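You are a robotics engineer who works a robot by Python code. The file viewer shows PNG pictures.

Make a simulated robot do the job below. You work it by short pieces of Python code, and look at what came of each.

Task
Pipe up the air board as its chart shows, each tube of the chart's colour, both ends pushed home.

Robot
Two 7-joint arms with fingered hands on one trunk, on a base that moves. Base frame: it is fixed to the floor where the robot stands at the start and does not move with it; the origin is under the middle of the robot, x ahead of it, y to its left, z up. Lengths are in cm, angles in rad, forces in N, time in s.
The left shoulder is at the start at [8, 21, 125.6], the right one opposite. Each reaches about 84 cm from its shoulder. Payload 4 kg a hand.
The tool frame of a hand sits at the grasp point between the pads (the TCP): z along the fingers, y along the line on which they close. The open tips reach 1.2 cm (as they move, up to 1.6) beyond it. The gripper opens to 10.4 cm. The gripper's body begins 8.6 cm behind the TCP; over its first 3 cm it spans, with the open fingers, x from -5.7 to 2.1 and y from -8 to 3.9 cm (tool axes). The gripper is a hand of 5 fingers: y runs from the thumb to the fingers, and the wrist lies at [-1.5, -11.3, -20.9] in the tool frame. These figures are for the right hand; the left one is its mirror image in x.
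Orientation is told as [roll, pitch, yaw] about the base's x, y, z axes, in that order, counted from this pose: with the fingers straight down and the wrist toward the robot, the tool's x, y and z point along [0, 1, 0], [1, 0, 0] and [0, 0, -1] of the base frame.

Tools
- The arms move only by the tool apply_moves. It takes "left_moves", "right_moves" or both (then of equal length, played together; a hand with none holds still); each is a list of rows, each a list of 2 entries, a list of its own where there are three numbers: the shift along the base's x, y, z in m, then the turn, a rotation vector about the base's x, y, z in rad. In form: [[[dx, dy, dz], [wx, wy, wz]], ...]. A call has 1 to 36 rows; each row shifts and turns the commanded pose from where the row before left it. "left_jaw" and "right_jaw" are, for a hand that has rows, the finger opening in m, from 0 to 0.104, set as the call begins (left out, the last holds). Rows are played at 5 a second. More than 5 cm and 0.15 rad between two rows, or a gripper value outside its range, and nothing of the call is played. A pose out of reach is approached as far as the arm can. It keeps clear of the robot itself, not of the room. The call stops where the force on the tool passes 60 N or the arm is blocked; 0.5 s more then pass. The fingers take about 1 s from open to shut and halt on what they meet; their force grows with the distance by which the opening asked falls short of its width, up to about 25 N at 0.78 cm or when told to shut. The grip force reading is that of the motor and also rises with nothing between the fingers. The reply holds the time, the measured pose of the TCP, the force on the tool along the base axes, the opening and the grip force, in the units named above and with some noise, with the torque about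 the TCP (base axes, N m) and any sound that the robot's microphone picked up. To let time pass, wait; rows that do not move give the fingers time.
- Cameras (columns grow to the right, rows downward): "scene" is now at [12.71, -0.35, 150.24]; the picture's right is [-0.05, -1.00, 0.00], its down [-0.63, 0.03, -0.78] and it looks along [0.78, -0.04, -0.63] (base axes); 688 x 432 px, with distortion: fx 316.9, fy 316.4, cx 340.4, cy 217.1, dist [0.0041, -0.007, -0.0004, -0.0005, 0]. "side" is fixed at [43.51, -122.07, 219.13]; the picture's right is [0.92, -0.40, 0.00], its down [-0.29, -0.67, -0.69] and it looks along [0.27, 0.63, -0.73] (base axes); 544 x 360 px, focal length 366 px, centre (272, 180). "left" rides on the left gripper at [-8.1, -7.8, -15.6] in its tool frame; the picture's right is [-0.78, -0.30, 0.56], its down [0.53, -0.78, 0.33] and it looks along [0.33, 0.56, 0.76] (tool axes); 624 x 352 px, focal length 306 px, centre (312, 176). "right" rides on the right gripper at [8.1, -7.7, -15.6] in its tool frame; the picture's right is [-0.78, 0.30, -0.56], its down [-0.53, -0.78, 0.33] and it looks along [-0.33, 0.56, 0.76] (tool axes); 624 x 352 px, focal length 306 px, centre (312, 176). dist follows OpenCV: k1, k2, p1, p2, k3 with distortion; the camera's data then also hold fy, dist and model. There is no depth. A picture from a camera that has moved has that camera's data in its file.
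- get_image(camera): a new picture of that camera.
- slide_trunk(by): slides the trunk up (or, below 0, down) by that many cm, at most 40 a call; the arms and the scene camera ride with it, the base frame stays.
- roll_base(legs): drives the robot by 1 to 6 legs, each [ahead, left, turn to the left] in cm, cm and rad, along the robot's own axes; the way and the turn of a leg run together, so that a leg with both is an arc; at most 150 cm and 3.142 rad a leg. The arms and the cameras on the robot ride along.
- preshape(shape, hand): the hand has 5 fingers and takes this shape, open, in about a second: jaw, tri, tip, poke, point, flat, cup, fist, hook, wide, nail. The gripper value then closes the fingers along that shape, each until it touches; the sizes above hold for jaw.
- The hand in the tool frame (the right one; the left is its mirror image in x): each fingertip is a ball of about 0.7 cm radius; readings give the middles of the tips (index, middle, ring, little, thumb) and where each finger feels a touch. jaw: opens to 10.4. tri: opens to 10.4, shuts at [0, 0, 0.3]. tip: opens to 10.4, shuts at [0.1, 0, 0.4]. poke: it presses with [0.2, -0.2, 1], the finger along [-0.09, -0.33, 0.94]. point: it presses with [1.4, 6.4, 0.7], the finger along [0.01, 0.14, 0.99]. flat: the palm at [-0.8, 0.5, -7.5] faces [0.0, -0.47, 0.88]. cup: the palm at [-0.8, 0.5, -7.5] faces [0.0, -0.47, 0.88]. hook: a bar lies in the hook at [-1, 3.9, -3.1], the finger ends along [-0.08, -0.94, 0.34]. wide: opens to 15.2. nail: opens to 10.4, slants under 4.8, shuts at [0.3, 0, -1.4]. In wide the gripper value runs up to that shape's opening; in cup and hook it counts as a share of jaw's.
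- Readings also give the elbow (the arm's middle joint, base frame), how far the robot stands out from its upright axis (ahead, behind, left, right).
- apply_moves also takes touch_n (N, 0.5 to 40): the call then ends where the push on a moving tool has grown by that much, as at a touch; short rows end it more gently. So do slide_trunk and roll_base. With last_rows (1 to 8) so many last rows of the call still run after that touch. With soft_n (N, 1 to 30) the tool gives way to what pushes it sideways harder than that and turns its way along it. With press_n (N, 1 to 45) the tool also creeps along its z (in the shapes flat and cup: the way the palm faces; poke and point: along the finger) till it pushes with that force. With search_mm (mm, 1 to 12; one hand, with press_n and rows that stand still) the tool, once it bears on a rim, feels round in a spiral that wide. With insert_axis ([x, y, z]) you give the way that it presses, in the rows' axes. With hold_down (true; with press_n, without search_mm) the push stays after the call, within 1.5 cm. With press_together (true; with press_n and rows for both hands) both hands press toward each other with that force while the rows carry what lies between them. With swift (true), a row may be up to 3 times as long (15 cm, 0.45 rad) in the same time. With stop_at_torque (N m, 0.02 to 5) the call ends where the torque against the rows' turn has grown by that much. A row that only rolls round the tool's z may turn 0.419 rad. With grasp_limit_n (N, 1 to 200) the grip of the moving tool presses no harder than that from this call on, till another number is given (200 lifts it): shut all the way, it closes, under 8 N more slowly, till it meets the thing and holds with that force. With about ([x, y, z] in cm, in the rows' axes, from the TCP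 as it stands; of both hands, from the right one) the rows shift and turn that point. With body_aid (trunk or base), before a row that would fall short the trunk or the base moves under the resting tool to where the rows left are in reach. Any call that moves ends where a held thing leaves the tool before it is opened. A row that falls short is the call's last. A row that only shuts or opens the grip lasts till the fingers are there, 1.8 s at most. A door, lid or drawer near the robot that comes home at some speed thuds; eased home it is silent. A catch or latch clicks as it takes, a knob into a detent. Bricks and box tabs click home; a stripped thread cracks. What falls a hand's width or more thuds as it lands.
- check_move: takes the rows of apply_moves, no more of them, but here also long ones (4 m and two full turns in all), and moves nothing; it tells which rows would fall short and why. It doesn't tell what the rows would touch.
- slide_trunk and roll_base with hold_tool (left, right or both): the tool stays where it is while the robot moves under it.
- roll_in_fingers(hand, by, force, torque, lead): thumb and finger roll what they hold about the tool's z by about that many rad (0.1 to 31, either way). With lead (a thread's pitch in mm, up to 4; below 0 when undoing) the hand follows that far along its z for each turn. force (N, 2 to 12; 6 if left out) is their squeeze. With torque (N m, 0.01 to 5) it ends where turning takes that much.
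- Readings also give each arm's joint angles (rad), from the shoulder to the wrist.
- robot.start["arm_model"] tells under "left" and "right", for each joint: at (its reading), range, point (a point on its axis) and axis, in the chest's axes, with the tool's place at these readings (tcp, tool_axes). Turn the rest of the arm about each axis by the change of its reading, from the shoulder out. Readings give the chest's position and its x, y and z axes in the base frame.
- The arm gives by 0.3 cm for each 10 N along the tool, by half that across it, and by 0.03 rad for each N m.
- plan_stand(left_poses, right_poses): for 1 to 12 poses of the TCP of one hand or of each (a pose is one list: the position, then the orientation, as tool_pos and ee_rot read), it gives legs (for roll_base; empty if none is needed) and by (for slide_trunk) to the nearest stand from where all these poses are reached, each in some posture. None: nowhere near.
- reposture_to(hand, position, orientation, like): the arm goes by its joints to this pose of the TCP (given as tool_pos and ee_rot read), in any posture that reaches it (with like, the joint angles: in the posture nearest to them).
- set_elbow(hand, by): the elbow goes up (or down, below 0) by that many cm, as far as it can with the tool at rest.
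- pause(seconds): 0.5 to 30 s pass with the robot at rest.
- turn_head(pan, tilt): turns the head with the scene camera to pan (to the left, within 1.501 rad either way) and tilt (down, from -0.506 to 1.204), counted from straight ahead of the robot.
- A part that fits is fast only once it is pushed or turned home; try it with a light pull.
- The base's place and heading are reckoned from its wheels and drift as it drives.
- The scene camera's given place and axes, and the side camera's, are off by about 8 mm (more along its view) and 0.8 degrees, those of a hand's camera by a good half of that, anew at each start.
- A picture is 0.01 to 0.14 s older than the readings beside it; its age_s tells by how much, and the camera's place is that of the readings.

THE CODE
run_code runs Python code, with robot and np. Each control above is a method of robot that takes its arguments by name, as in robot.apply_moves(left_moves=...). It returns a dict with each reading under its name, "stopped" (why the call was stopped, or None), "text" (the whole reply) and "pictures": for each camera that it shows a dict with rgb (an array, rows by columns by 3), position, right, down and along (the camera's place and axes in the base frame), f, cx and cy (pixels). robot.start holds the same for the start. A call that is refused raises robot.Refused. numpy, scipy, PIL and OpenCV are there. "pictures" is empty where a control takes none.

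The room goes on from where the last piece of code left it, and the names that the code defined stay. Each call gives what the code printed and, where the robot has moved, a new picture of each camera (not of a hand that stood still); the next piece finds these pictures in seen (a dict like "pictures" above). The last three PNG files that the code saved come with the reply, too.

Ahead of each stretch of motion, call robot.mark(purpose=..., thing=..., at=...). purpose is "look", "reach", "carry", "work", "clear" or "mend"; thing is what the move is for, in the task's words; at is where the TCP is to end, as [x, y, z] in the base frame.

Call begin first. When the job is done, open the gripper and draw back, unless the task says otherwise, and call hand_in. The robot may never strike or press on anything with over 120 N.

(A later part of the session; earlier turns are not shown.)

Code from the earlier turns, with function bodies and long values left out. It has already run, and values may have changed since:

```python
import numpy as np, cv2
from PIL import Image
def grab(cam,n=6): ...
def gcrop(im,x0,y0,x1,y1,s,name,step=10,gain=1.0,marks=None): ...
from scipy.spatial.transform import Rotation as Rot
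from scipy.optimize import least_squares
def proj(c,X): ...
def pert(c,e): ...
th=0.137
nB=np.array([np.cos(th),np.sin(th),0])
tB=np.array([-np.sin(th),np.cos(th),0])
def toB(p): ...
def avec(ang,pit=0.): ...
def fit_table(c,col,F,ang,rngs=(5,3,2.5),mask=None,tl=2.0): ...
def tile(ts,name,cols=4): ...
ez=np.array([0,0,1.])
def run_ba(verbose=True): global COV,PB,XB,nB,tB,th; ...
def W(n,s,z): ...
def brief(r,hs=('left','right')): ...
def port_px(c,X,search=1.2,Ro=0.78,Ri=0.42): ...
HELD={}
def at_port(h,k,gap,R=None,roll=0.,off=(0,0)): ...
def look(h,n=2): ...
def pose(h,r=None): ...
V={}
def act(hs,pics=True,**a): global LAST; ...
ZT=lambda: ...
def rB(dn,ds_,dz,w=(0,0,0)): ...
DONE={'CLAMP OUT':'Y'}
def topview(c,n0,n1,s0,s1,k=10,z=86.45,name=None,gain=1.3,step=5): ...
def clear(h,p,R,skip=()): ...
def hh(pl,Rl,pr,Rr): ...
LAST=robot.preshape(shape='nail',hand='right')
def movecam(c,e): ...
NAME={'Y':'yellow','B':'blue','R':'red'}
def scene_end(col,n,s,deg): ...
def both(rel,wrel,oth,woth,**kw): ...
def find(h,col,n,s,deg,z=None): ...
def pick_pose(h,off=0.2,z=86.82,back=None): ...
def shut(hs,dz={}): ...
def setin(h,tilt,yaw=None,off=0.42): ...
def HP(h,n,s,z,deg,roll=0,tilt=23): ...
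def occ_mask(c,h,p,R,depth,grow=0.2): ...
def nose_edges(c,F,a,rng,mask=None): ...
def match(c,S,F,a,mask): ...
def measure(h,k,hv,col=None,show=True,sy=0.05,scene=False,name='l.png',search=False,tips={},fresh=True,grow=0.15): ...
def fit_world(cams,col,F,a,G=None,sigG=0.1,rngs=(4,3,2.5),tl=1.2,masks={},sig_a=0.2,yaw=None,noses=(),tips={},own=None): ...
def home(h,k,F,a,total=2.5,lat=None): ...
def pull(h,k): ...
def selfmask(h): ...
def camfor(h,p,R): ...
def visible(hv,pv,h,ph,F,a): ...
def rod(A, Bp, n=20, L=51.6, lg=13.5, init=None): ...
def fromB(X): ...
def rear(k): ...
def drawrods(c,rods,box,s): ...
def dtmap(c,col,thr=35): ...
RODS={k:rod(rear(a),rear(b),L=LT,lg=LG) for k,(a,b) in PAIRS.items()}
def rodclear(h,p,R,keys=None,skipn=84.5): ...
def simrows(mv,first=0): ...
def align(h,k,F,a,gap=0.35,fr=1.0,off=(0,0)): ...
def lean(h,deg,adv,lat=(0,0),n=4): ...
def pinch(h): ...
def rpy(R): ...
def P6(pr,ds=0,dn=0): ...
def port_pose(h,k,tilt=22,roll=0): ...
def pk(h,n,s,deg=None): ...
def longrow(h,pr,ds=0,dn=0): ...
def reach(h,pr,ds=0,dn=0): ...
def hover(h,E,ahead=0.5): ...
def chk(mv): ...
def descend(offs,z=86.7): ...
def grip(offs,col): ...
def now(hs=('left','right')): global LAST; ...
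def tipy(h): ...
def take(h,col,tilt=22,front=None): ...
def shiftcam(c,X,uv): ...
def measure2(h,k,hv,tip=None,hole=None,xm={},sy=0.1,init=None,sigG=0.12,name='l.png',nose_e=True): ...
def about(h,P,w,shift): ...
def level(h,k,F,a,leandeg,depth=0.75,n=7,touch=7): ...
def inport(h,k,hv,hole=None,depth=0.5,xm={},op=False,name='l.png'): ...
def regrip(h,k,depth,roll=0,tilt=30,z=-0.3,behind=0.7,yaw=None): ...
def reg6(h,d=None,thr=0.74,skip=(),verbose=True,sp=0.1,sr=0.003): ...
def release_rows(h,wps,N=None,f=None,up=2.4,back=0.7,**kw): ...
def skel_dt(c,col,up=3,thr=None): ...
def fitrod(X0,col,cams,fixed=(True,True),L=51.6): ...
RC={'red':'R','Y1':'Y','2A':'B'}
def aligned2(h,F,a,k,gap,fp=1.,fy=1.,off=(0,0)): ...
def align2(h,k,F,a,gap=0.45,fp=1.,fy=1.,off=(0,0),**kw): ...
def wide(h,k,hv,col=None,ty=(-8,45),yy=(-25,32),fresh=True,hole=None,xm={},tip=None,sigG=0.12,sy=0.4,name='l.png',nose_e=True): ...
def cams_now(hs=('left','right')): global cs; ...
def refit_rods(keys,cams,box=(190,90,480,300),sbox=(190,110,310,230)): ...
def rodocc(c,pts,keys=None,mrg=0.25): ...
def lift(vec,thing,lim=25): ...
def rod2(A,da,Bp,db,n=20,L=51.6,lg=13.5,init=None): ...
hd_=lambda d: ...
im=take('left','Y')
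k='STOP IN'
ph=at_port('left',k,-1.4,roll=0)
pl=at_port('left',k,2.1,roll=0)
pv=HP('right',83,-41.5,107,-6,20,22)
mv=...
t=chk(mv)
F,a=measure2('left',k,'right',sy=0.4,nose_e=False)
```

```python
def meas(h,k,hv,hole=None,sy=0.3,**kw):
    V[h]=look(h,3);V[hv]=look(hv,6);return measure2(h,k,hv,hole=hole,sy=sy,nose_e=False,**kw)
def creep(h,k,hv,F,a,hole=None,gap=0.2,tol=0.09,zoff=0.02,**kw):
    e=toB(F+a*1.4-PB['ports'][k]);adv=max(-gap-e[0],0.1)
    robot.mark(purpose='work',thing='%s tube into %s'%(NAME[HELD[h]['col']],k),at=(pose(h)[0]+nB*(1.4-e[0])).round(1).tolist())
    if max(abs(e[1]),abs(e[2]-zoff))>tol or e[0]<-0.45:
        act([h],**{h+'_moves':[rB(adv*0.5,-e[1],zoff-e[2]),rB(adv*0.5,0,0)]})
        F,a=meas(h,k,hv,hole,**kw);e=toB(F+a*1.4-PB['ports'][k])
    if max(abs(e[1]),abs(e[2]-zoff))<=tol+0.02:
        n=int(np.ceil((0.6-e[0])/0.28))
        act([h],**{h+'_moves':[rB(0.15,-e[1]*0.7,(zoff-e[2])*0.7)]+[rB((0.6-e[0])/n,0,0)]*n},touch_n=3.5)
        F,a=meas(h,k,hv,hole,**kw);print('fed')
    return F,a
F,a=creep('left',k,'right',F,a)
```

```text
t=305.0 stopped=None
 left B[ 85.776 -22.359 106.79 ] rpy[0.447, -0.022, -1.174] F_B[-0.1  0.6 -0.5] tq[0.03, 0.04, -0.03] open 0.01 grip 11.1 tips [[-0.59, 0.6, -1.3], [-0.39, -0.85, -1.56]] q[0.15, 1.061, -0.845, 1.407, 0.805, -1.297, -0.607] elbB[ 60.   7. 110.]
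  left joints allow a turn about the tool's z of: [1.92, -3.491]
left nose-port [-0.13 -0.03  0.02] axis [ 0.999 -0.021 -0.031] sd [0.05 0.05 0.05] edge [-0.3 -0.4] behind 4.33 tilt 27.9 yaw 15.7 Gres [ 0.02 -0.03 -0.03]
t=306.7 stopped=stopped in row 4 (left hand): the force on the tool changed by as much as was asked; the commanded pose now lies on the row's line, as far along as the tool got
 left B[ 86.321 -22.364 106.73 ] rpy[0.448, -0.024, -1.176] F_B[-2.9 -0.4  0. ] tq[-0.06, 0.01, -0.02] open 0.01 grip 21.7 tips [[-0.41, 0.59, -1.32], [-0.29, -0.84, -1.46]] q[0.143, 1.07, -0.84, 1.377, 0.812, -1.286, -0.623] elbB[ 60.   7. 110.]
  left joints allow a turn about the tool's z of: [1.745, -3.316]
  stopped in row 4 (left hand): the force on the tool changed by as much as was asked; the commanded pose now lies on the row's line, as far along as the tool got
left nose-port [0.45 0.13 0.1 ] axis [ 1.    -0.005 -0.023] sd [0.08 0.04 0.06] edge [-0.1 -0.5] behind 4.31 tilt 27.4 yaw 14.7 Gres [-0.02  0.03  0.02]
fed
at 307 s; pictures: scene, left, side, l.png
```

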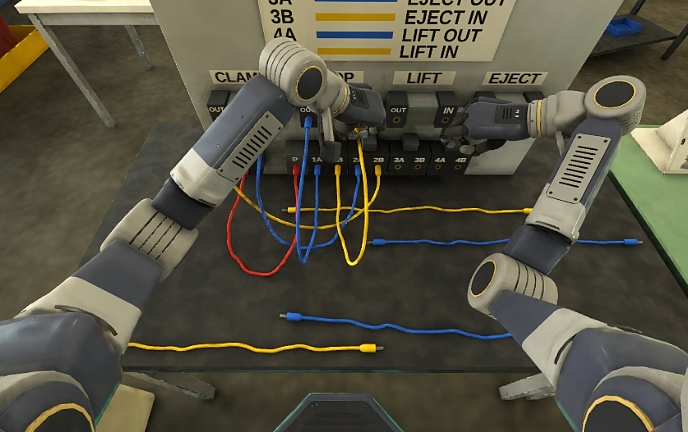

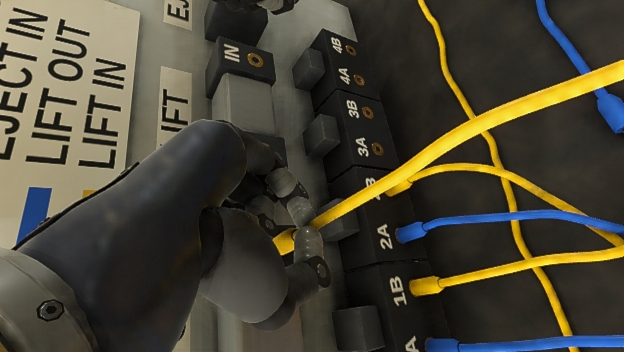

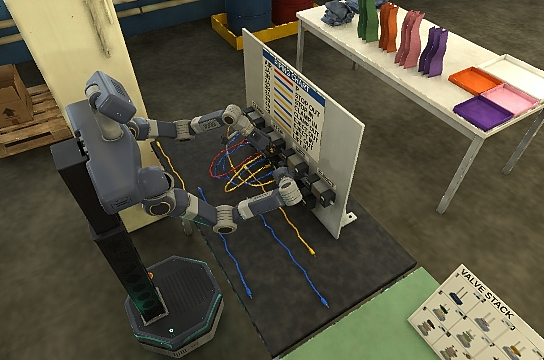

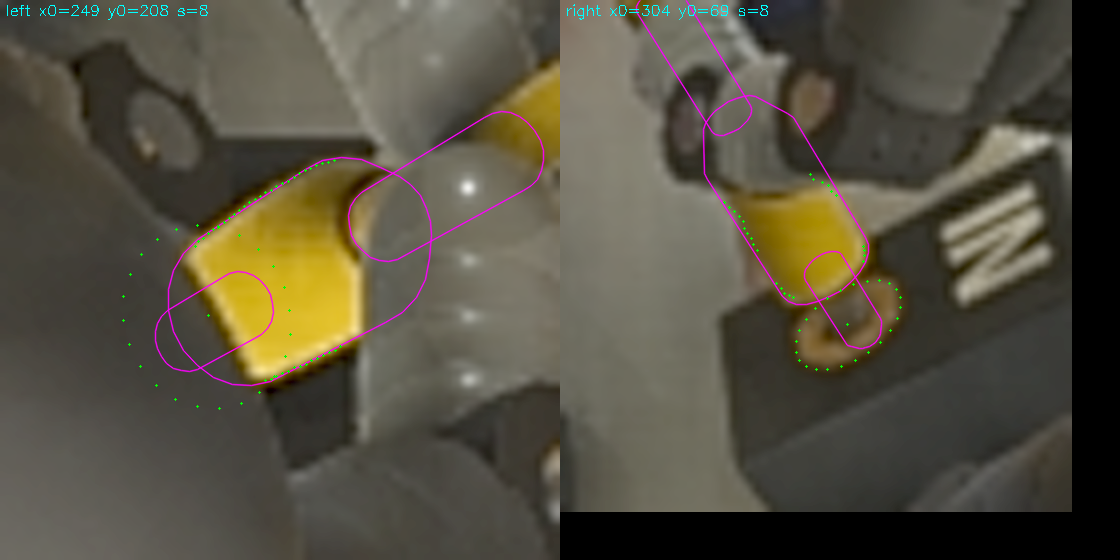

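```python
ok=home('left',k,F,a,lat=(-0.08,-0.13));print(ok)
if ok: r=pull('left',k)
F,a,M=inport('left',k,'right',depth=1.35 if ok else 0.8)
```

```text
t=309.1 stopped=None
 left B[ 88.078 -22.722 106.72 ] rpy[0.444, -0.022, -1.182] F_B[-21.5  -0.1  -0.7] tq[0.05, -0.19, -0.03] open 0.06 grip 25.4 tips [[-0.41, 0.59, -1.32], [-0.32, -0.86, -1.6]] q[0.112, 1.1, -0.822, 1.271, 0.84, -1.248, -0.681] elbB[ 60.   6. 111.]
  left_mean force: [-20.01, -2.51, -1.33]
  right_mean force: [0.01, -0.42, -0.31]
  left joints allow a turn about the tool's z of: [1.396, -2.967]
  heard: snap
True
t=310.4 stopped=None
 left B[ 87.203 -22.407 106.75 ] rpy[0.45, -0.022, -1.173] F_B[ 7.9 -2.5 -2.2] tq[0.02, 0.02, 0.02] open 0.00 grip 24.7 tips [[-0.36, 0.65, -1.18], [-0.25, -0.76, -1.42]] q[0.136, 1.072, -0.829, 1.356, 0.808, -1.278, -0.637] elbB[ 60.   7. 110.]
  left_mean force: [4.76, -0.93, -0.51]
  right_mean force: [-0.1, 0.05, 0.4]
  left joints allow a turn about the tool's z of: [1.571, -3.316]
left depth 1.48 axis [ 1.     0.006 -0.019] rear [-2.64  0.1   0.09] tips mid [-4.59  0.08  0.36] edge [-0.2 -0.1]
at 311 s; pictures: scene, left, side, l.png
```

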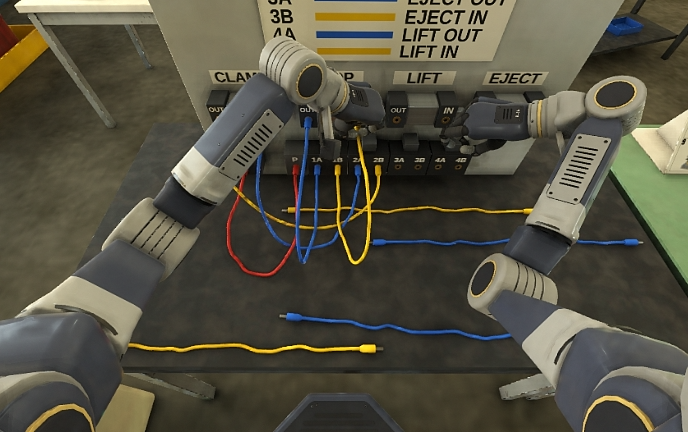

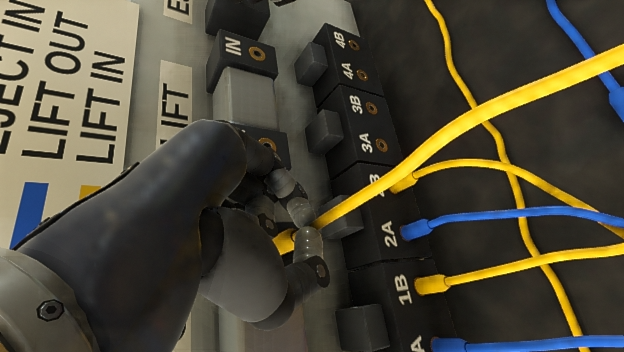

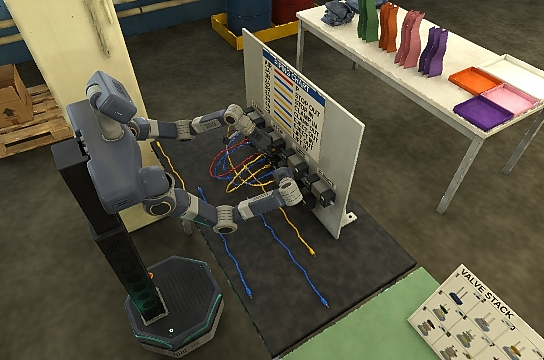

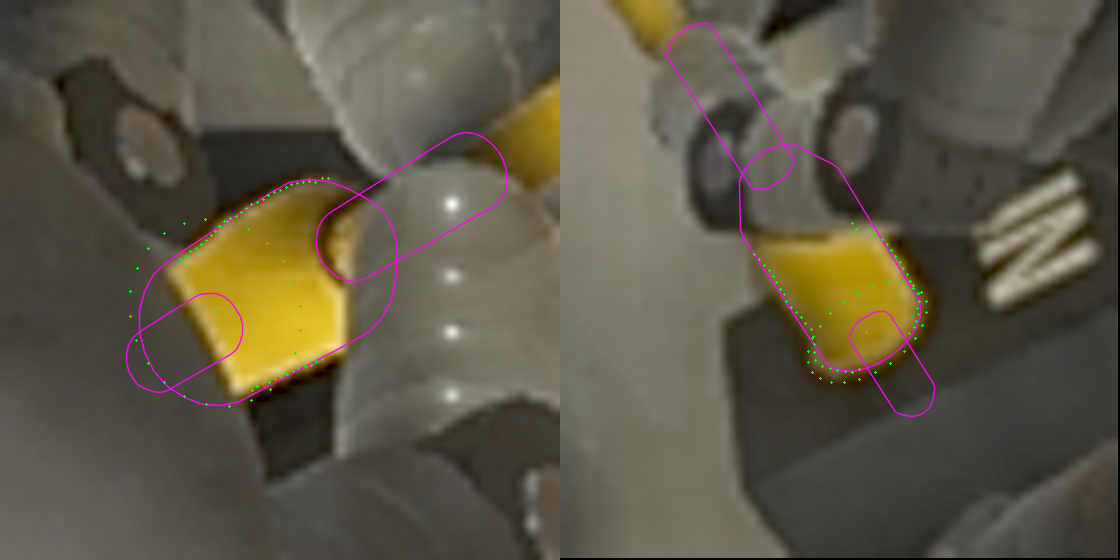

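```python
DONE['STOP IN']='Y';LIVE=['Y1','2A','red','1A','1B'];RC['1B']='Y'
C=cams_now();refit_rods(['1B','1A','2A','Y1'],C)
for k_ in('3B','3A','4A','4B'): print(k_,RODS[k_].round(0)[::2].tolist())
UP={'3A':'EJECT OUT','3B':'EJECT IN','4A':'LIFT OUT','4B':'LIFT IN'}
def evalp(h,k,done,rolls,tilts=(22,),yaws=(0,)):
    global DONE
    D0=dict(DONE)
    for q in done: DONE[q]='B';DONE[UP[q]]='B'
    P=toB(PB['ports'][k])
    for ro in rolls:
        for ti in tilts:
          for yw in yaws:
            ph=HP(h,P[0]-4.1,P[1],P[2],yw,ro,ti);c=clear(h,*ph);ks=list(DONE);i=c[7:].argmin();c2=np.sort(c[7:]);j=np.argsort(c[7:])[1]
            rc=rodclear(h,*ph,keys=['Y1','1B']+list(done));rc2=rodclear(h,ph[0]-nB*3.5,ph[1],keys=['Y1','1B']+list(done))
            print(h,k,'after',done,'roll',ro,'tilt',ti,'yaw',yw,'board %.1f'%c[:6].min(),'plug %s %.1f %s %.1f'%(ks[i],c[7+i],ks[j],c[7+j]),{q:min(rc[q],rc2[q]) for q in rc})
    DONE=D0
evalp('left','3B',[],(0,10));evalp('left','3A',['3B'],(0,10,20));evalp('right','3A',['3B'],(0,10))
evalp('left','4A',['3B','3A'],(0,-10,-20));evalp('left','4B',['3B','3A','4A'],(0,-10,-15,-20,-30))
evalp('right','4B',['3B','4A'],(0,-10,-20));evalp('right','4A',['3B'],(0,-10,-20))
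```

```text
scene reg 6 rings 0 plugs dB [-0.01 -0.01  0.02] mrad [ 0.8 -0.4 -0.2]
1B [[82.9, -18.7, 92.9], [77.9, -18.7, 91.0], [72.7, -19.8, 90.3], [68.1, -21.9, 91.7], [66.1, -23.7, 96.0], [68.7, -24.3, 100.5], [72.9, -24.2, 103.9], [77.6, -23.7, 106.2], [82.8, -22.9, 106.9]]
1A [[82.6, -12.6, 107.1], [77.3, -12.1, 105.7], [72.2, -11.7, 103.8], [67.9, -11.4, 100.6], [65.5, -11.5, 96.0], [67.7, -12.2, 91.5], [72.7, -13.1, 90.1], [77.9, -13.7, 91.1], [82.9, -13.7, 93.1]]
2A [[83.0, -3.6, 105.7], [79.0, -2.8, 102.3], [75.8, -3.1, 97.9], [73.2, -4.7, 93.4], [71.4, -8.5, 90.3], [71.8, -13.6, 88.8], [74.3, -18.1, 88.9], [78.4, -21.0, 90.8], [83.1, -22.5, 92.7]]
Y1 [[83.8, 4.2, 104.2], [80.2, 2.6, 100.3], [77.7, -0.3, 96.7], [76.2, -4.5, 93.7], [75.8, -9.1, 91.4], [76.0, -14.2, 90.0], [77.2, -19.1, 90.0], [79.7, -23.7, 90.7], [83.1, -27.1, 92.8]]
3B [[88.0, -38.0, 94.0], [83.0, -38.0, 93.0], [78.0, -40.0, 91.0], [74.0, -43.0, 90.0], [71.0, -47.0, 90.0], [70.0, -52.0, 92.0], [72.0, -56.0, 96.0], [75.0, -58.0, 100.0], [78.0, -59.0, 103.0], [83.0, -59.0, 106.0], [88.0, -59.0, 107.0]]
3A [[88.0, -33.0, 94.0], [83.0, -33.0, 93.0], [78.0, -34.0, 91.0], [74.0, -37.0, 89.0], [70.0, -41.0, 90.0], [69.0, -45.0, 93.0], [71.0, -48.0, 96.0], [74.0, -50.0, 100.0], [78.0, -50.0, 104.0], [83.0, -49.0, 106.0], [88.0, -49.0, 107.0]]
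4A [[88.0, -31.0, 107.0], [83.0, -30.0, 106.0], [78.0, -29.0, 104.0], [74.0, -28.0, 101.0], [70.0, -29.0, 97.0], [69.0, -32.0, 93.0], [70.0, -36.0, 90.0], [73.0, -40.0, 89.0], [78.0, -42.0, 90.0], [83.0, -42.0, 93.0], [88.0, -42.0, 94.0]]
4B [[88.0, -41.0, 107.0], [83.0, -40.0, 107.0], [78.0, -39.0, 105.0], [73.0, -38.0, 103.0], [69.0, -38.0, 99.0], [67.0, -40.0, 95.0], [69.0, -43.0, 91.0], [73.0, -45.0, 89.0], [78.0, -47.0, 90.0], [83.0, -47.0, 92.0], [88.0, -47.0, 94.0]]
left 3B after [] roll 0 tilt 22 yaw 0 board 0.6 plug STOP IN 5.4 2B 5.5 {'Y1': 5.6, '1B': 2.8}
left 3B after [] roll 10 tilt 22 yaw 0 board 0.4 plug 2B 5.9 STOP IN 8.0 {'Y1': 6.1, '1B': 5.3}
left 3A after ['3B'] roll 0 tilt 22 yaw 0 board 0.6 plug 3B 1.7 2B 1.7 {'Y1': 1.3, '1B': -1.5, '3B': 1.6}
left 3A after ['3B'] roll 10 tilt 22 yaw 0 board 0.4 plug 3B 1.1 2B 2.1 {'Y1': 1.8, '1B': 0.8, '3B': 0.9}
left 3A after ['3B'] roll 20 tilt 22 yaw 0 board 0.4 plug 3B 0.6 2B 2.5 {'Y1': 2.4, '1B': 3.2, '3B': 0.4}
right 3A after ['3B'] roll 0 tilt 22 yaw 0 board 0.6 plug 2B 1.6 3B 1.8 {'Y1': 1.5, '1B': 7.7, '3B': 1.4}
right 3A after ['3B'] roll 10 tilt 22 yaw 0 board 0.8 plug 3B 1.6 2B 2.1 {'Y1': 1.8, '1B': 8.4, '3B': 1.0}
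left 4A after ['3B', '3A'] roll 0 tilt 22 yaw 0 board 0.6 plug 3B 1.7 EJECT OUT 4.9 {'Y1': 9.8, '1B': 5.8, '3B': 1.2, '3A': 4.9}
left 4A after ['3B', '3A'] roll -10 tilt 22 yaw 0 board 0.7 plug 3B 1.4 3A 5.0 {'Y1': 8.8, '1B': 2.0, '3B': 0.8, '3A': 4.6}
left 4A after ['3B', '3A'] roll -20 tilt 22 yaw 0 board 0.7 plug 3B 1.3 STOP IN 3.5 {'Y1': 7.9, '1B': -1.8, '3B': 0.5, '3A': 3.6}
left 4B after ['3B', '3A', '4A'] roll 0 tilt 22 yaw 0 board 0.6 plug 4A 1.7 EJECT OUT 1.9 {'Y1': 14.2, '1B': 9.8, '3B': 5.3, '3A': 1.2, '4A': 1.3}
left 4B after ['3B', '3A', '4A'] roll -10 tilt 22 yaw 0 board 0.7 plug 4A 1.4 EJECT OUT 3.0 {'Y1': 13.3, '1B': 6.0, '3B': 4.5, '3A': 2.6, '4A': 0.8}
left 4B after ['3B', '3A', '4A'] roll -15 tilt 22 yaw 0 board 0.7 plug 4A 1.3 LIFT OUT 3.2 {'Y1': 12.3, '1B': 4.2, '3B': 4.0, '3A': 2.9, '4A': -0.5}
left 4B after ['3B', '3A', '4A'] roll -20 tilt 22 yaw 0 board 0.7 plug 4A 1.3 LIFT OUT 3.0 {'Y1': 10.9, '1B': 2.6, '3B': 3.4, '3A': 3.1, '4A': -2.2}
left 4B after ['3B', '3A', '4A'] roll -30 tilt 22 yaw 0 board 0.7 plug 4A 1.3 3B 3.5 {'Y1': 7.8, '1B': 0.4, '3B': 2.6, '3A': 3.7, '4A': -3.2}
right 4B after ['3B', '4A'] roll 0 tilt 22 yaw 0 board 0.6 plug 4A 1.6 EJECT IN 3.7 {'Y1': 14.8, '1B': 20.5, '3B': 1.8, '4A': 1.5}
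right 4B after ['3B', '4A'] roll -10 tilt 22 yaw 0 board 0.5 plug 4A 1.1 3B 4.9 {'Y1': 14.5, '1B': 19.6, '3B': 4.5, '4A': 0.8}
right 4B after ['3B', '4A'] roll -20 tilt 22 yaw 0 board 0.5 plug 4A 0.6 3B 4.5 {'Y1': 14.0, '1B': 18.9, '3B': 4.2, '4A': 0.2}
right 4A after ['3B'] roll 0 tilt 22 yaw 0 board 0.6 plug 3B 1.6 EJECT IN 6.0 {'Y1': 10.1, '1B': 16.0, '3B': 1.3}
right 4A after ['3B'] roll -10 tilt 22 yaw 0 board 0.5 plug 3B 1.1 EJECT IN 8.7 {'Y1': 9.8, '1B': 15.2, '3B': 0.7}
right 4A after ['3B'] roll -20 tilt 22 yaw 0 board 0.5 plug 3B 0.6 2B 9.1 {'Y1': 9.5, '1B': 14.5, '3B': 0.1}
at 311 s; pictures: a.png
```

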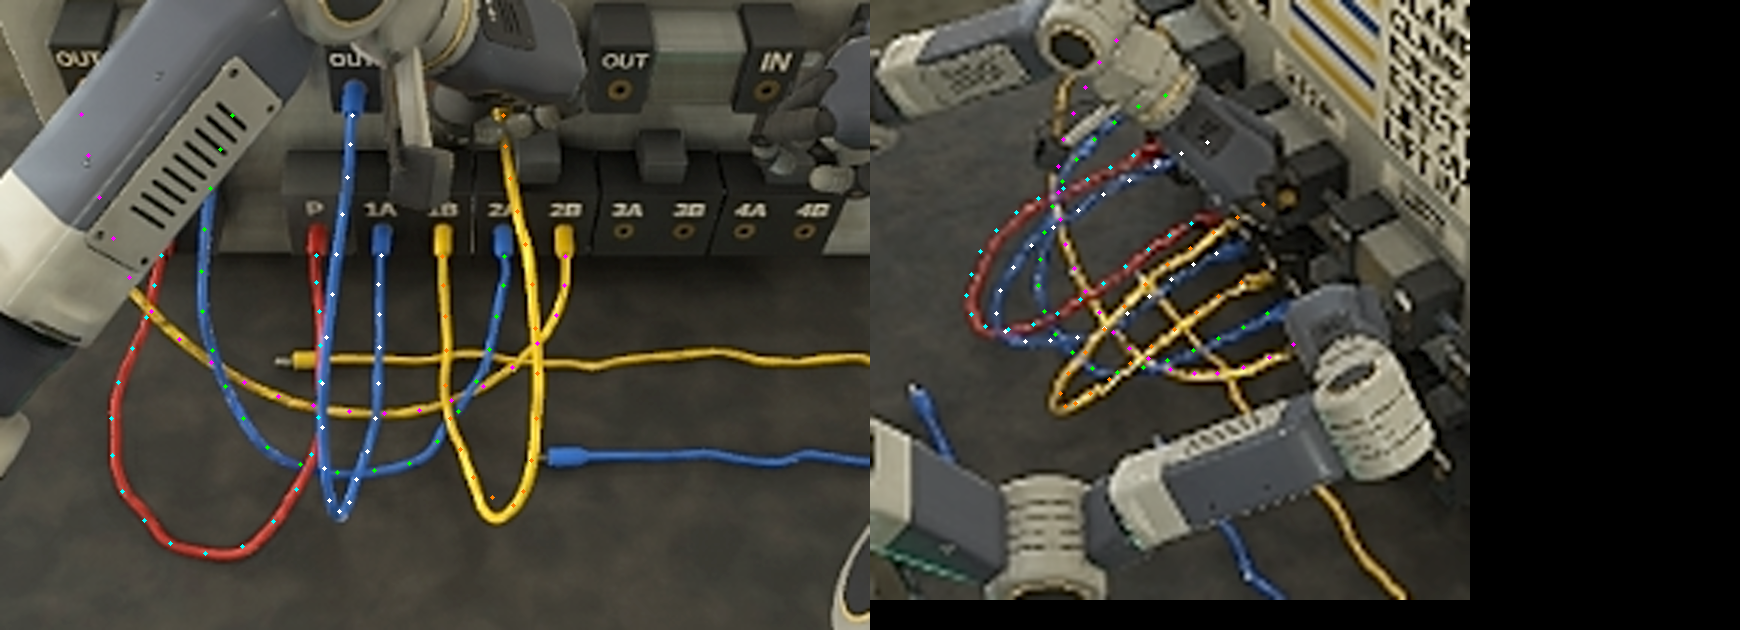

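```python
PO={'L 3B':('left',port_pose('left','3B',22,0)),'L 3A':('left',port_pose('left','3A',22,12)),'L 4A':('left',port_pose('left','4A',22,0)),'L 4B':('left',port_pose('left','4B',22,-8)),
'L 4B yaw-10':('left',HP('left',87.2,-47.2,94,-10,-8,15)),'L 4B yaw+15':('left',HP('left',87.2,-47.2,94,15,-8,28)),
'R EI':('right',port_pose('right','EJECT IN',22,0)),'R EO':('right',port_pose('right','EJECT OUT',22,0)),'R LO':('right',port_pose('right','LIFT OUT',22,0)),'R LI':('right',port_pose('right','LIFT IN',22,0)),
'R Y2':('right',HP('right',83.2,-62,86.8,-90,0,25)),'R Y2 out':('right',HP('right',80,-87,90,-90,0,25)),'L Y2':('left',HP('left',82.5,-36,86.8,90,0,25)),
'L B2':('left',HP('left',74.5,-31,86.8,90,0,25)),'R B2':('right',HP('right',74.4,-82.5,86.8,-90,0,25)),
'L B4':('left',HP('left',57.3,-13,86.8,90,0,25)),'R B4':('right',HP('right',52.3,-64,86.8,-95,0,25)),
'L Y4':('left',HP('left',51.5,30,86.8,90,0,25)),'R Y4':('right',HP('right',51.5,-21,86.8,-90,0,25)),
'R side':('right',HP('right',76,-68,108,5,25,24)),'L side':('left',HP('left',82,-39,108,5,-20,22))}
for nm,(h_,pp) in PO.items():
    print(nm,'|',' | '.join(('ok' if 'every row' in t else t[:110]) for t in [reach(h_,pp,ds=d,dn=e) for d,e in((0,0),(-10,1),(-17,2))]))
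for nm in('L Y2','L B2','R Y2'): h_,pp=PO[nm];print(nm,clear(h_,*pp).round(1)[:7],rodclear(h_,*pp,keys=['Y1','2A','1B','3B']))
```

```text
L 3B | ok | ok | ok
L 3A | ok | ok | ok
L 4A | ok | ok | ok
L 4B | left hand would fall short: row 1 (row 1: the arm would meet the other arm; short by 4.0 cm and 0.035 rad; the | ok | ok
L 4B yaw-10 | left hand would fall short: row 1 (row 1: joint 4 at its end (1 is at the shoulder); short by 4.6 cm and 0.087 | ok | ok
L 4B yaw+15 | ok | ok | ok
R EI | ok | ok | ok
R EO | ok | ok | ok
R LO | ok | ok | right hand would fall short: row 1 (row 1: the arm would meet the other arm; short by 1.9 cm and 0.017 rad; th
R LI | ok | ok | ok
R Y2 | ok | ok | ok
R Y2 out | ok | ok | ok
L Y2 | left hand would fall short: row 1 (row 1: joint 4 at its end (1 is at the shoulder); short by 1.1 cm and 0.052 | ok | ok
L B2 | ok | ok | ok
R B2 | ok | ok | ok
L B4 | ok | ok | ok
R B4 | ok | ok | ok
L Y4 | ok | ok | ok
R Y4 | ok | ok | ok
R side | ok | ok | ok
L side | ok | ok | ok
L Y2 [ 4.5 33.5 35.5  7.  10.8  9.  -0. ] {'Y1': 4.8, '2A': 9.4, '1B': 13.6, '3B': -1.1}
L B2 [12.3 31.2 33.3 14.3 16.9 17.  -0. ] {'Y1': 4.2, '2A': 6.4, '1B': 7.1, '3B': 3.9}
R Y2 [ 9.  49.2 50.7 13.  10.3  8.2 -0.1] {'Y1': 20.9, '2A': 25.1, '1B': 22.7, '3B': -2.1}
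at 311 s; pictures: scene, side
```

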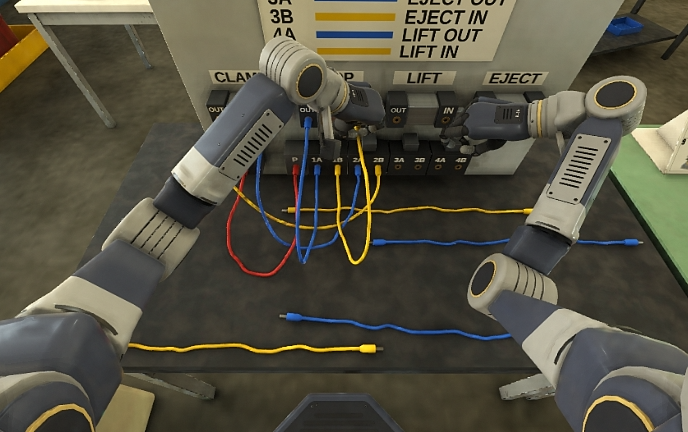

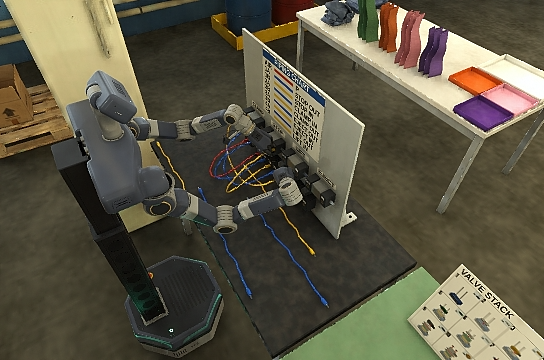

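```python
print({k_:LAST[k_] for k_ in LAST if 'base' in k_ or 'chest' in k_ or 'stands' in k_ or 'trunk' in k_}, th)
ER=scene_end('Y',83.2,-65,-90)
hr=hover('right',ER);DS=-13.;DN=1.
hr0=(hr[0]-tB*DS-nB*DN+ez*1.5,hr[1])
pl0=HP('left',77,-19.5,113,45,0,25)
mv=both('left',[pl0],'right',[HP('right',81.5,-46,100,-50,8,24),hr0],v=3.4,w=0.11)
simrows(mv,first=3)
for t in(0,0.5,1): 
    sh=(tB*DS+nB*DN)*t;print(clear('left',pl0[0]+sh,pl0[1]).round(1).min(),rodclear('left',pl0[0]+sh,pl0[1]),clear('right',hr0[0]+sh,hr0[1]).round(1)[:7],rodclear('right',hr0[0]+sh,hr0[1]))
```

```text
{'trunk travel left (down, up)': [-63.7, 20.3], 'stands out': [64.0, 27.0, 33.0, 44.6], 'chest position': [29.52, -15.07, 126.19], 'chest axes': [[0.9903, 0.1388, -0.0042], [-0.1388, 0.9903, 0.0009], [0.0043, -0.0003, 1.0]]} 0.13932447150911945
scene: front [ 83.42 -66.65  86.74] heading -84.8 rms 0.73 neck [ 83.05 -62.56  86.74]
left board 1.0 table 21.0 plugs 0.6 rods {'Y1': (15.8, 3), '2A': (15.2, 3), 'red': (19.6, 3), '1A': (7.4, 3), '1B': (2.1, 3)} step 1.5 0.057
right board 4.2 table 5.9 plugs 16.3 rods {'Y1': (15.6, 13), '2A': (18.3, 13), 'red': (28.0, 13), '1A': (23.1, 13), '1B': (10.7, 13)} step 1.6 0.113
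hands 11.8; 14 rows: every row is in reach
10.5 {'Y1': 20.7, '2A': 17.3, 'red': 21.7, '1A': 8.9, '1B': 6.1} [ 4.5 40.  41.3  6.   7.1  9.5  5.9] {'Y1': 15.6, '2A': 18.3, 'red': 28.0, '1A': 23.1, '1B': 10.7}
10.7 {'Y1': 19.7, '2A': 20.1, 'red': 25.0, '1A': 13.8, '1B': 6.1} [ 5.6 45.7 47.   7.9  6.6  9.   5.9] {'Y1': 19.7, '2A': 23.3, 'red': 34.0, '1A': 29.6, '1B': 17.2}
10.3 {'Y1': 20.2, '2A': 22.0, 'red': 29.4, '1A': 19.3, '1B': 9.7} [ 9.9 51.6 52.9 12.8  6.7  8.5  5.9] {'Y1': 24.7, '2A': 28.7, 'red': 40.1, '1A': 36.0, '1B': 23.7}
at 311 s; pictures: scene, side
```

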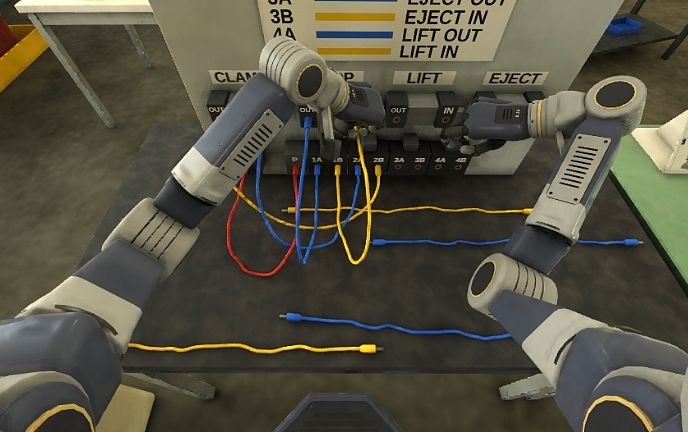

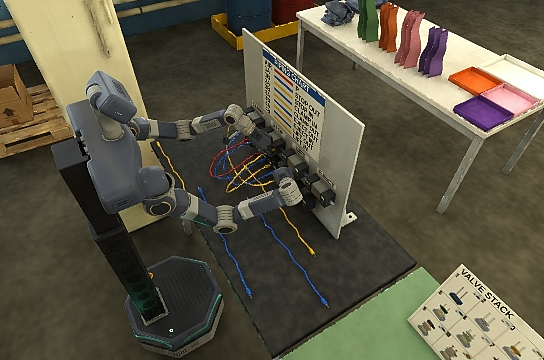

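```python
robot.mark(purpose='reach',thing='yellow tube for 3B and EJECT IN',at=hr[0].round(1).tolist())
r=act(['left','right'],**mv,left_jaw=0.013)
PRE={'scene':grab('scene',8),'left':look('left',4),'right':look('right',4)}
if r['stopped'] is None:
    LAST=robot.roll_base(legs=[[DN,DS,0]]);brief(LAST)
    POST={'scene':grab('scene',8),'left':look('left',4),'right':look('right',4)}
    Image.fromarray(np.vstack([PRE['scene']['rgb'],POST['scene']['rgb']])).save('a.png')
```

```text
t=313.9 stopped=None
 left B[ 77.543 -18.71  111.89 ] rpy[0.437, -0.002, -0.648] F_B[-0.5 -0.  -0.1] tq[0.01, 0.01, 0.01] open 1.41 grip 0.0 tips [[-0.34, 1.42, -1.3], [-0.23, -1.43, -1.46]] q[0.099, 1.103, -0.883, 1.773, 0.459, -1.78, 0.093] elbB[ 61.   6. 111.]
 right B[ 82.178 -50.754  91.82 ] rpy[-0.432, 0.0, 0.229] F_B[ 0.2 -0.  -1. ] tq[0.01, 0.01, 0.01] open 1.41 grip 0.0 tips [[0.27, 1.4, -1.38], [0.26, -1.39, -1.48]] q[-0.058, 0.38, 0.237, 1.616, -0.253, -1.237, -0.443] elbB[ 44. -39.  98.]
  left joints allow a turn about the tool's z of: [2.618, -2.967]
  right joints allow a turn about the tool's z of: [2.967, -2.793]
t=315.8 stopped=None
 left B[ 78.502 -31.457 111.89 ] rpy[0.437, -0.001, -0.649] F_B[-0.2  0.   0.7] tq[-0.02, -0.01, 0.0] open 1.41 grip 0.1 tips [[-0.34, 1.42, -1.3], [-0.23, -1.43, -1.46]] q[0.098, 1.105, -0.883, 1.77, 0.461, -1.78, 0.093] elbB[ 62.  -6. 112.]
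 right B[ 83.025 -63.576  91.72 ] rpy[-0.438, 0.001, 0.229] F_B[-0.  -0.3  0.3] tq[0.01, -0.03, 0.0] open 1.41 grip 0.1 tips [[0.27, 1.4, -1.38], [0.26, -1.39, -1.48]] q[-0.059, 0.379, 0.234, 1.614, -0.258, -1.236, -0.443] elbB[ 45. -52.  97.]
at 316 s; pictures: scene, right, left, side, a.png
```

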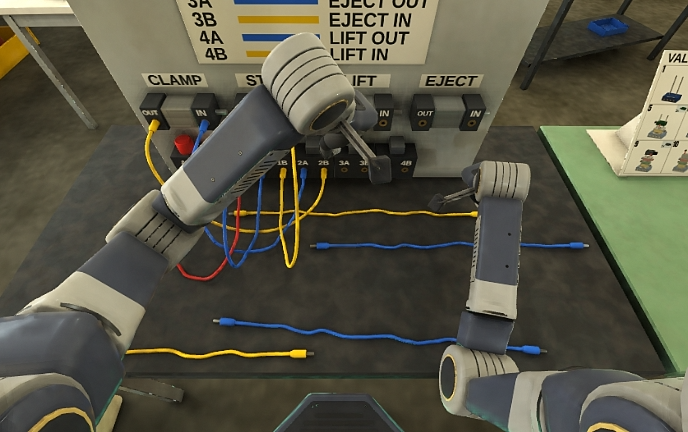

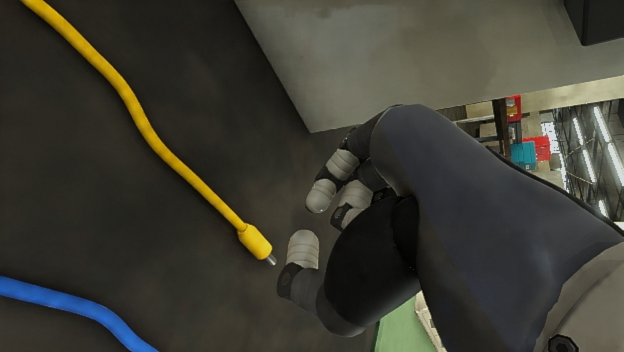

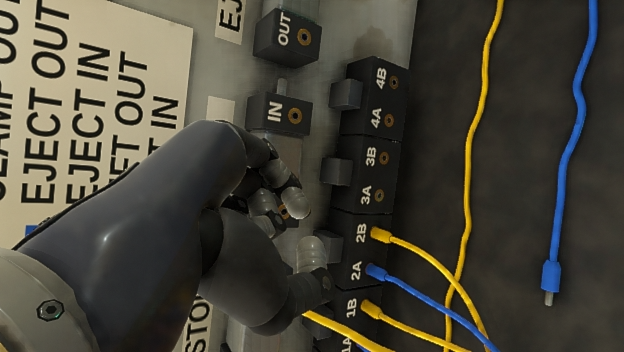

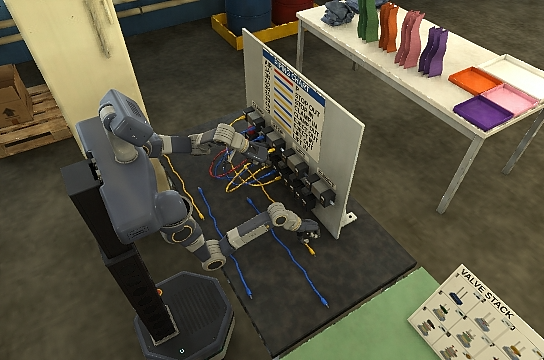

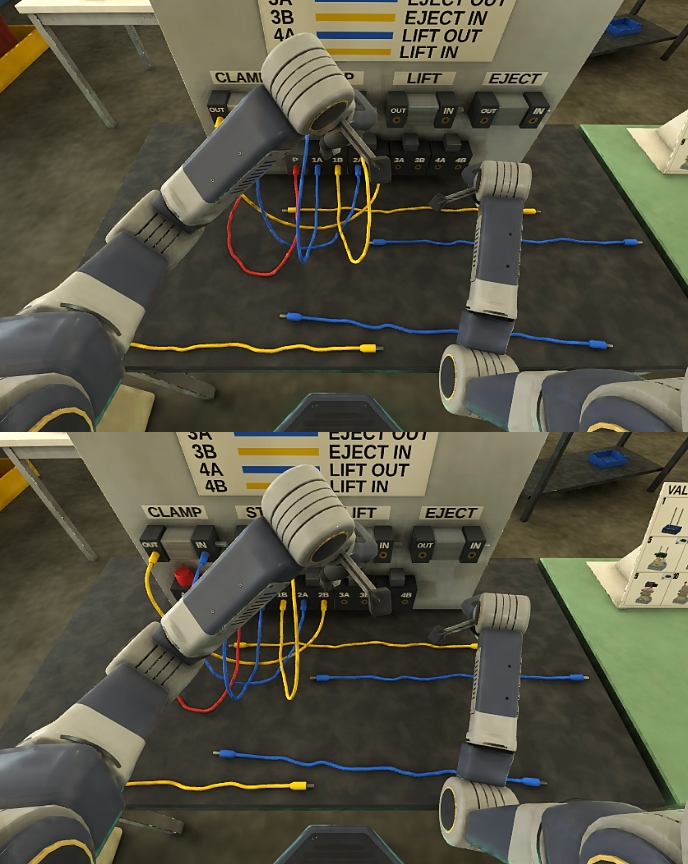

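```python
def rings(c,keys,thr=0.8,search=1.2):
    o={}
    for k_ in keys:
        X=PB['ports'][k_];uv=proj(c,X)[0]
        if (X-c['position'])@c['along']<5 or not(0<uv[0]<c['rgb'].shape[1] and 0<uv[1]<c['rgb'].shape[0]): continue
        u,q=port_px(c,X,search)
        if u is not None and q>thr:o[k_]=u
    return o
free=[k_ for k_ in PB['ports'] if k_ not in DONE]
cp=reg6('scene',PRE['scene'],thr=0.85);c0=pert(PRE['scene'],PB['E']['scene'])
Qc=np.array([cp['right'],cp['down'],cp['along']]).T@np.array([c0['right'],c0['down'],c0['along']]);ec=np.r_[cp['position']-c0['position'],Rot.from_matrix(Qc).as_rotvec()]
cq=movecam(pert(POST['scene'],PB['E']['scene']),ec);clq=pert(POST['left'],PB['E']['left'])
os_=rings(cq,free,0.85);ol=rings(clq,free,0.8);print(list(os_),list(ol))
TE=[('B',74.5,-27.9,90),('B',74.4,-85.5,-90),('B',57.3,-10,88),('Y',51.5,-24.1,-90)];tp=[]
for col,n_,s_,d_ in TE:
    o=[]
    for c in(cp,cq):
        ang=th+np.radians(d_);f=fit_table(c,col,W(n_,s_,PB['zt'])+avec(ang)*1.3,ang,rngs=(5,3,2.5,2.5),tl=1.5);o.append((f[0],f[2]))
    print(col,toB(o[0][0]).round(2),toB(o[1][0]-o[0][0]).round(2),round(o[0][1],2),round(o[1][1],2))
    if max(o[0][1],o[1][1])<0.4: tp.append((o[0][0],o[1][0]))
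C0=W(90.8,-40,0)
def Tf(X,x): return (np.atleast_2d(X)-C0)@Rot.from_rotvec(ez*x[2]).as_matrix().T+C0+nB*x[0]+tB*x[1]
def res_(x):
    cl_=movecam(clq,x[3:9])
    o=[((proj(cq,Tf([PB['ports'][k_] for k_ in os_],x))-np.array(list(os_.values())))/0.2).ravel(),((proj(cl_,Tf([PB['ports'][k_] for k_ in ol],x))-np.array(list(ol.values())))/0.3).ravel(),x[3:6]/0.08,x[6:9]/0.002]
    o+=[(Tf(A,x)[0]-B)[:2]/0.08 for A,B in tp];return np.concatenate(o)
so=least_squares(res_,np.zeros(9),x_scale=[1,1,.02,1,1,1,.02,.02,.02]);print(so.x.round(4),np.sqrt(np.mean(so.fun**2)),np.sqrt(np.diag(np.linalg.inv(so.jac.T@so.jac)))[:3].round(4));XD=so.x[:3].copy()
```

```text
scene reg 8 rings 0 plugs dB [-0.03 -0.01  0.03] mrad [ 0.4 -0.4  0.1]
['LIFT IN', 'EJECT OUT', 'EJECT IN', '3A', '3B', '4B'] ['LIFT IN', 'EJECT OUT', '3A', '3B', '4A', '4B']
B [ 74.28 -26.54  86.74] [-0.02  0.03  0.  ] 0.24 0.26
B [ 74.41 -86.49  86.74] [0.02 0.06 0.  ] 0.25 0.34
B [57.32 -8.81 86.74] [0.04 0.13 0.  ] 0.25 0.3
Y [ 51.31 -25.62  86.74] [0.06 0.14 0.  ] 0.13 0.19
[ 0.067  0.061 -0.001 -0.079 -0.038  0.073  0.002 -0.    -0.   ] 0.536730239584098 [0.022 0.017 0.001]
at 316 s; pictures: none, as the robot has not moved
```

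```python
for k_ in PB['ports']: PB['ports'][k_]=Tf(PB['ports'][k_],XD)[0]
V.update(POST);cs=reg6('scene',thr=0.85);reg6('left')
ims=find('right','Y',83.1,-62.3,-88);tile(ims,'l.png')
EY=scene_end('Y',83.6,-7.9,90)
Image.fromarray(topview(cs,60,96,-100,0,k=12,step=5,z=86.3)).save('a.png')
```

```text
scene reg 6 rings 0 plugs dB [ 0.   -0.01  0.01] mrad [ 0.4 -0.3 -0. ]
left reg 6 rings 0 plugs dB [-0.15 -0.09  0.09] mrad [ 2.7 -0.6  1.4]
right no ports
right neck [ 83.18 -62.16  86.74] heading -90.8 rms 0.23 edge -0.14 n=170
scene: front [83.43 -6.36 86.74] heading 92.0 rms 0.37 neck [ 83.57 -10.46  86.74]
at 316 s; pictures: l.png, a.png
```

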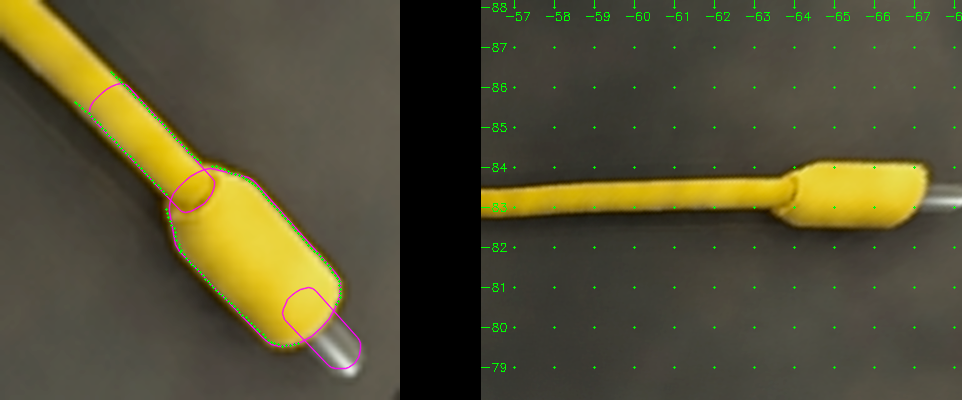

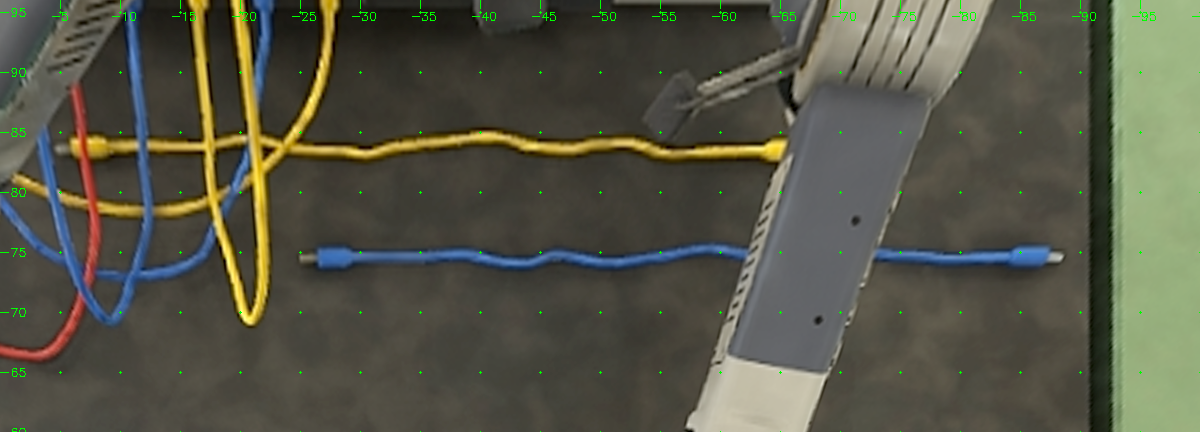

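```python
robot.mark(purpose='reach',thing='yellow tube for 3B and EJECT IN',at=pick_pose('right')[0].round(1).tolist())
print(grip({'right':0.1},'Y'))
```

```text
t=317.4 stopped=None
 right B[ 83.375 -62.959  85.76 ] rpy[-0.437, -0.003, 0.126] F_B[-0.8 -0.1  2.9] tq[0.02, 0.0, 0.01] open 1.42 grip 0.0 tips [[0.27, 1.4, -1.38], [0.21, -1.4, -1.52]] q[-0.099, 0.328, 0.229, 1.459, -0.379, -1.07, -0.218] elbB[ 43. -51.  97.]
  right_touch: [[0.74, 0.89, -0.73], None, None, None, [0.83, -0.92, -0.79]]
  right joints allow a turn about the tool's z of: [2.094, -2.269]
right [[84.79, -62.09, 86.72], [81.99, -62.05, 86.86]] [-0.09  0.05  0.09]
t=318.5 stopped=None
 right B[ 83.431 -62.845  85.73 ] rpy[-0.436, -0.008, 0.126] F_B[1.1 0.1 4.7] tq[0.03, -0.02, 0.01] open 0.05 grip 6.2 tips [[0.47, 0.66, -1.29], [0.13, -1.01, -1.35]] q[-0.099, 0.328, 0.229, 1.461, -0.379, -1.07, -0.218] elbB[ 43. -51.  97.]
  left_mean force: [-0.1, -0.47, 0.07]
  right_mean force: [1.27, -0.04, 4.17]
  right_touch: [[0.8, 0.16, -0.6], None, None, None, [0.81, -0.6, -0.59]]
  right joints allow a turn about the tool's z of: [2.094, -2.269]
right [[84.34, -61.78, 86.7], [82.67, -62.04, 86.89]]
right in hand: tilt,yaw [19.2 -1.4] y,off,front,edge [-0.17  0.38  4.07 -0.17]
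True
at 319 s; pictures: scene, right, side, l.png
```

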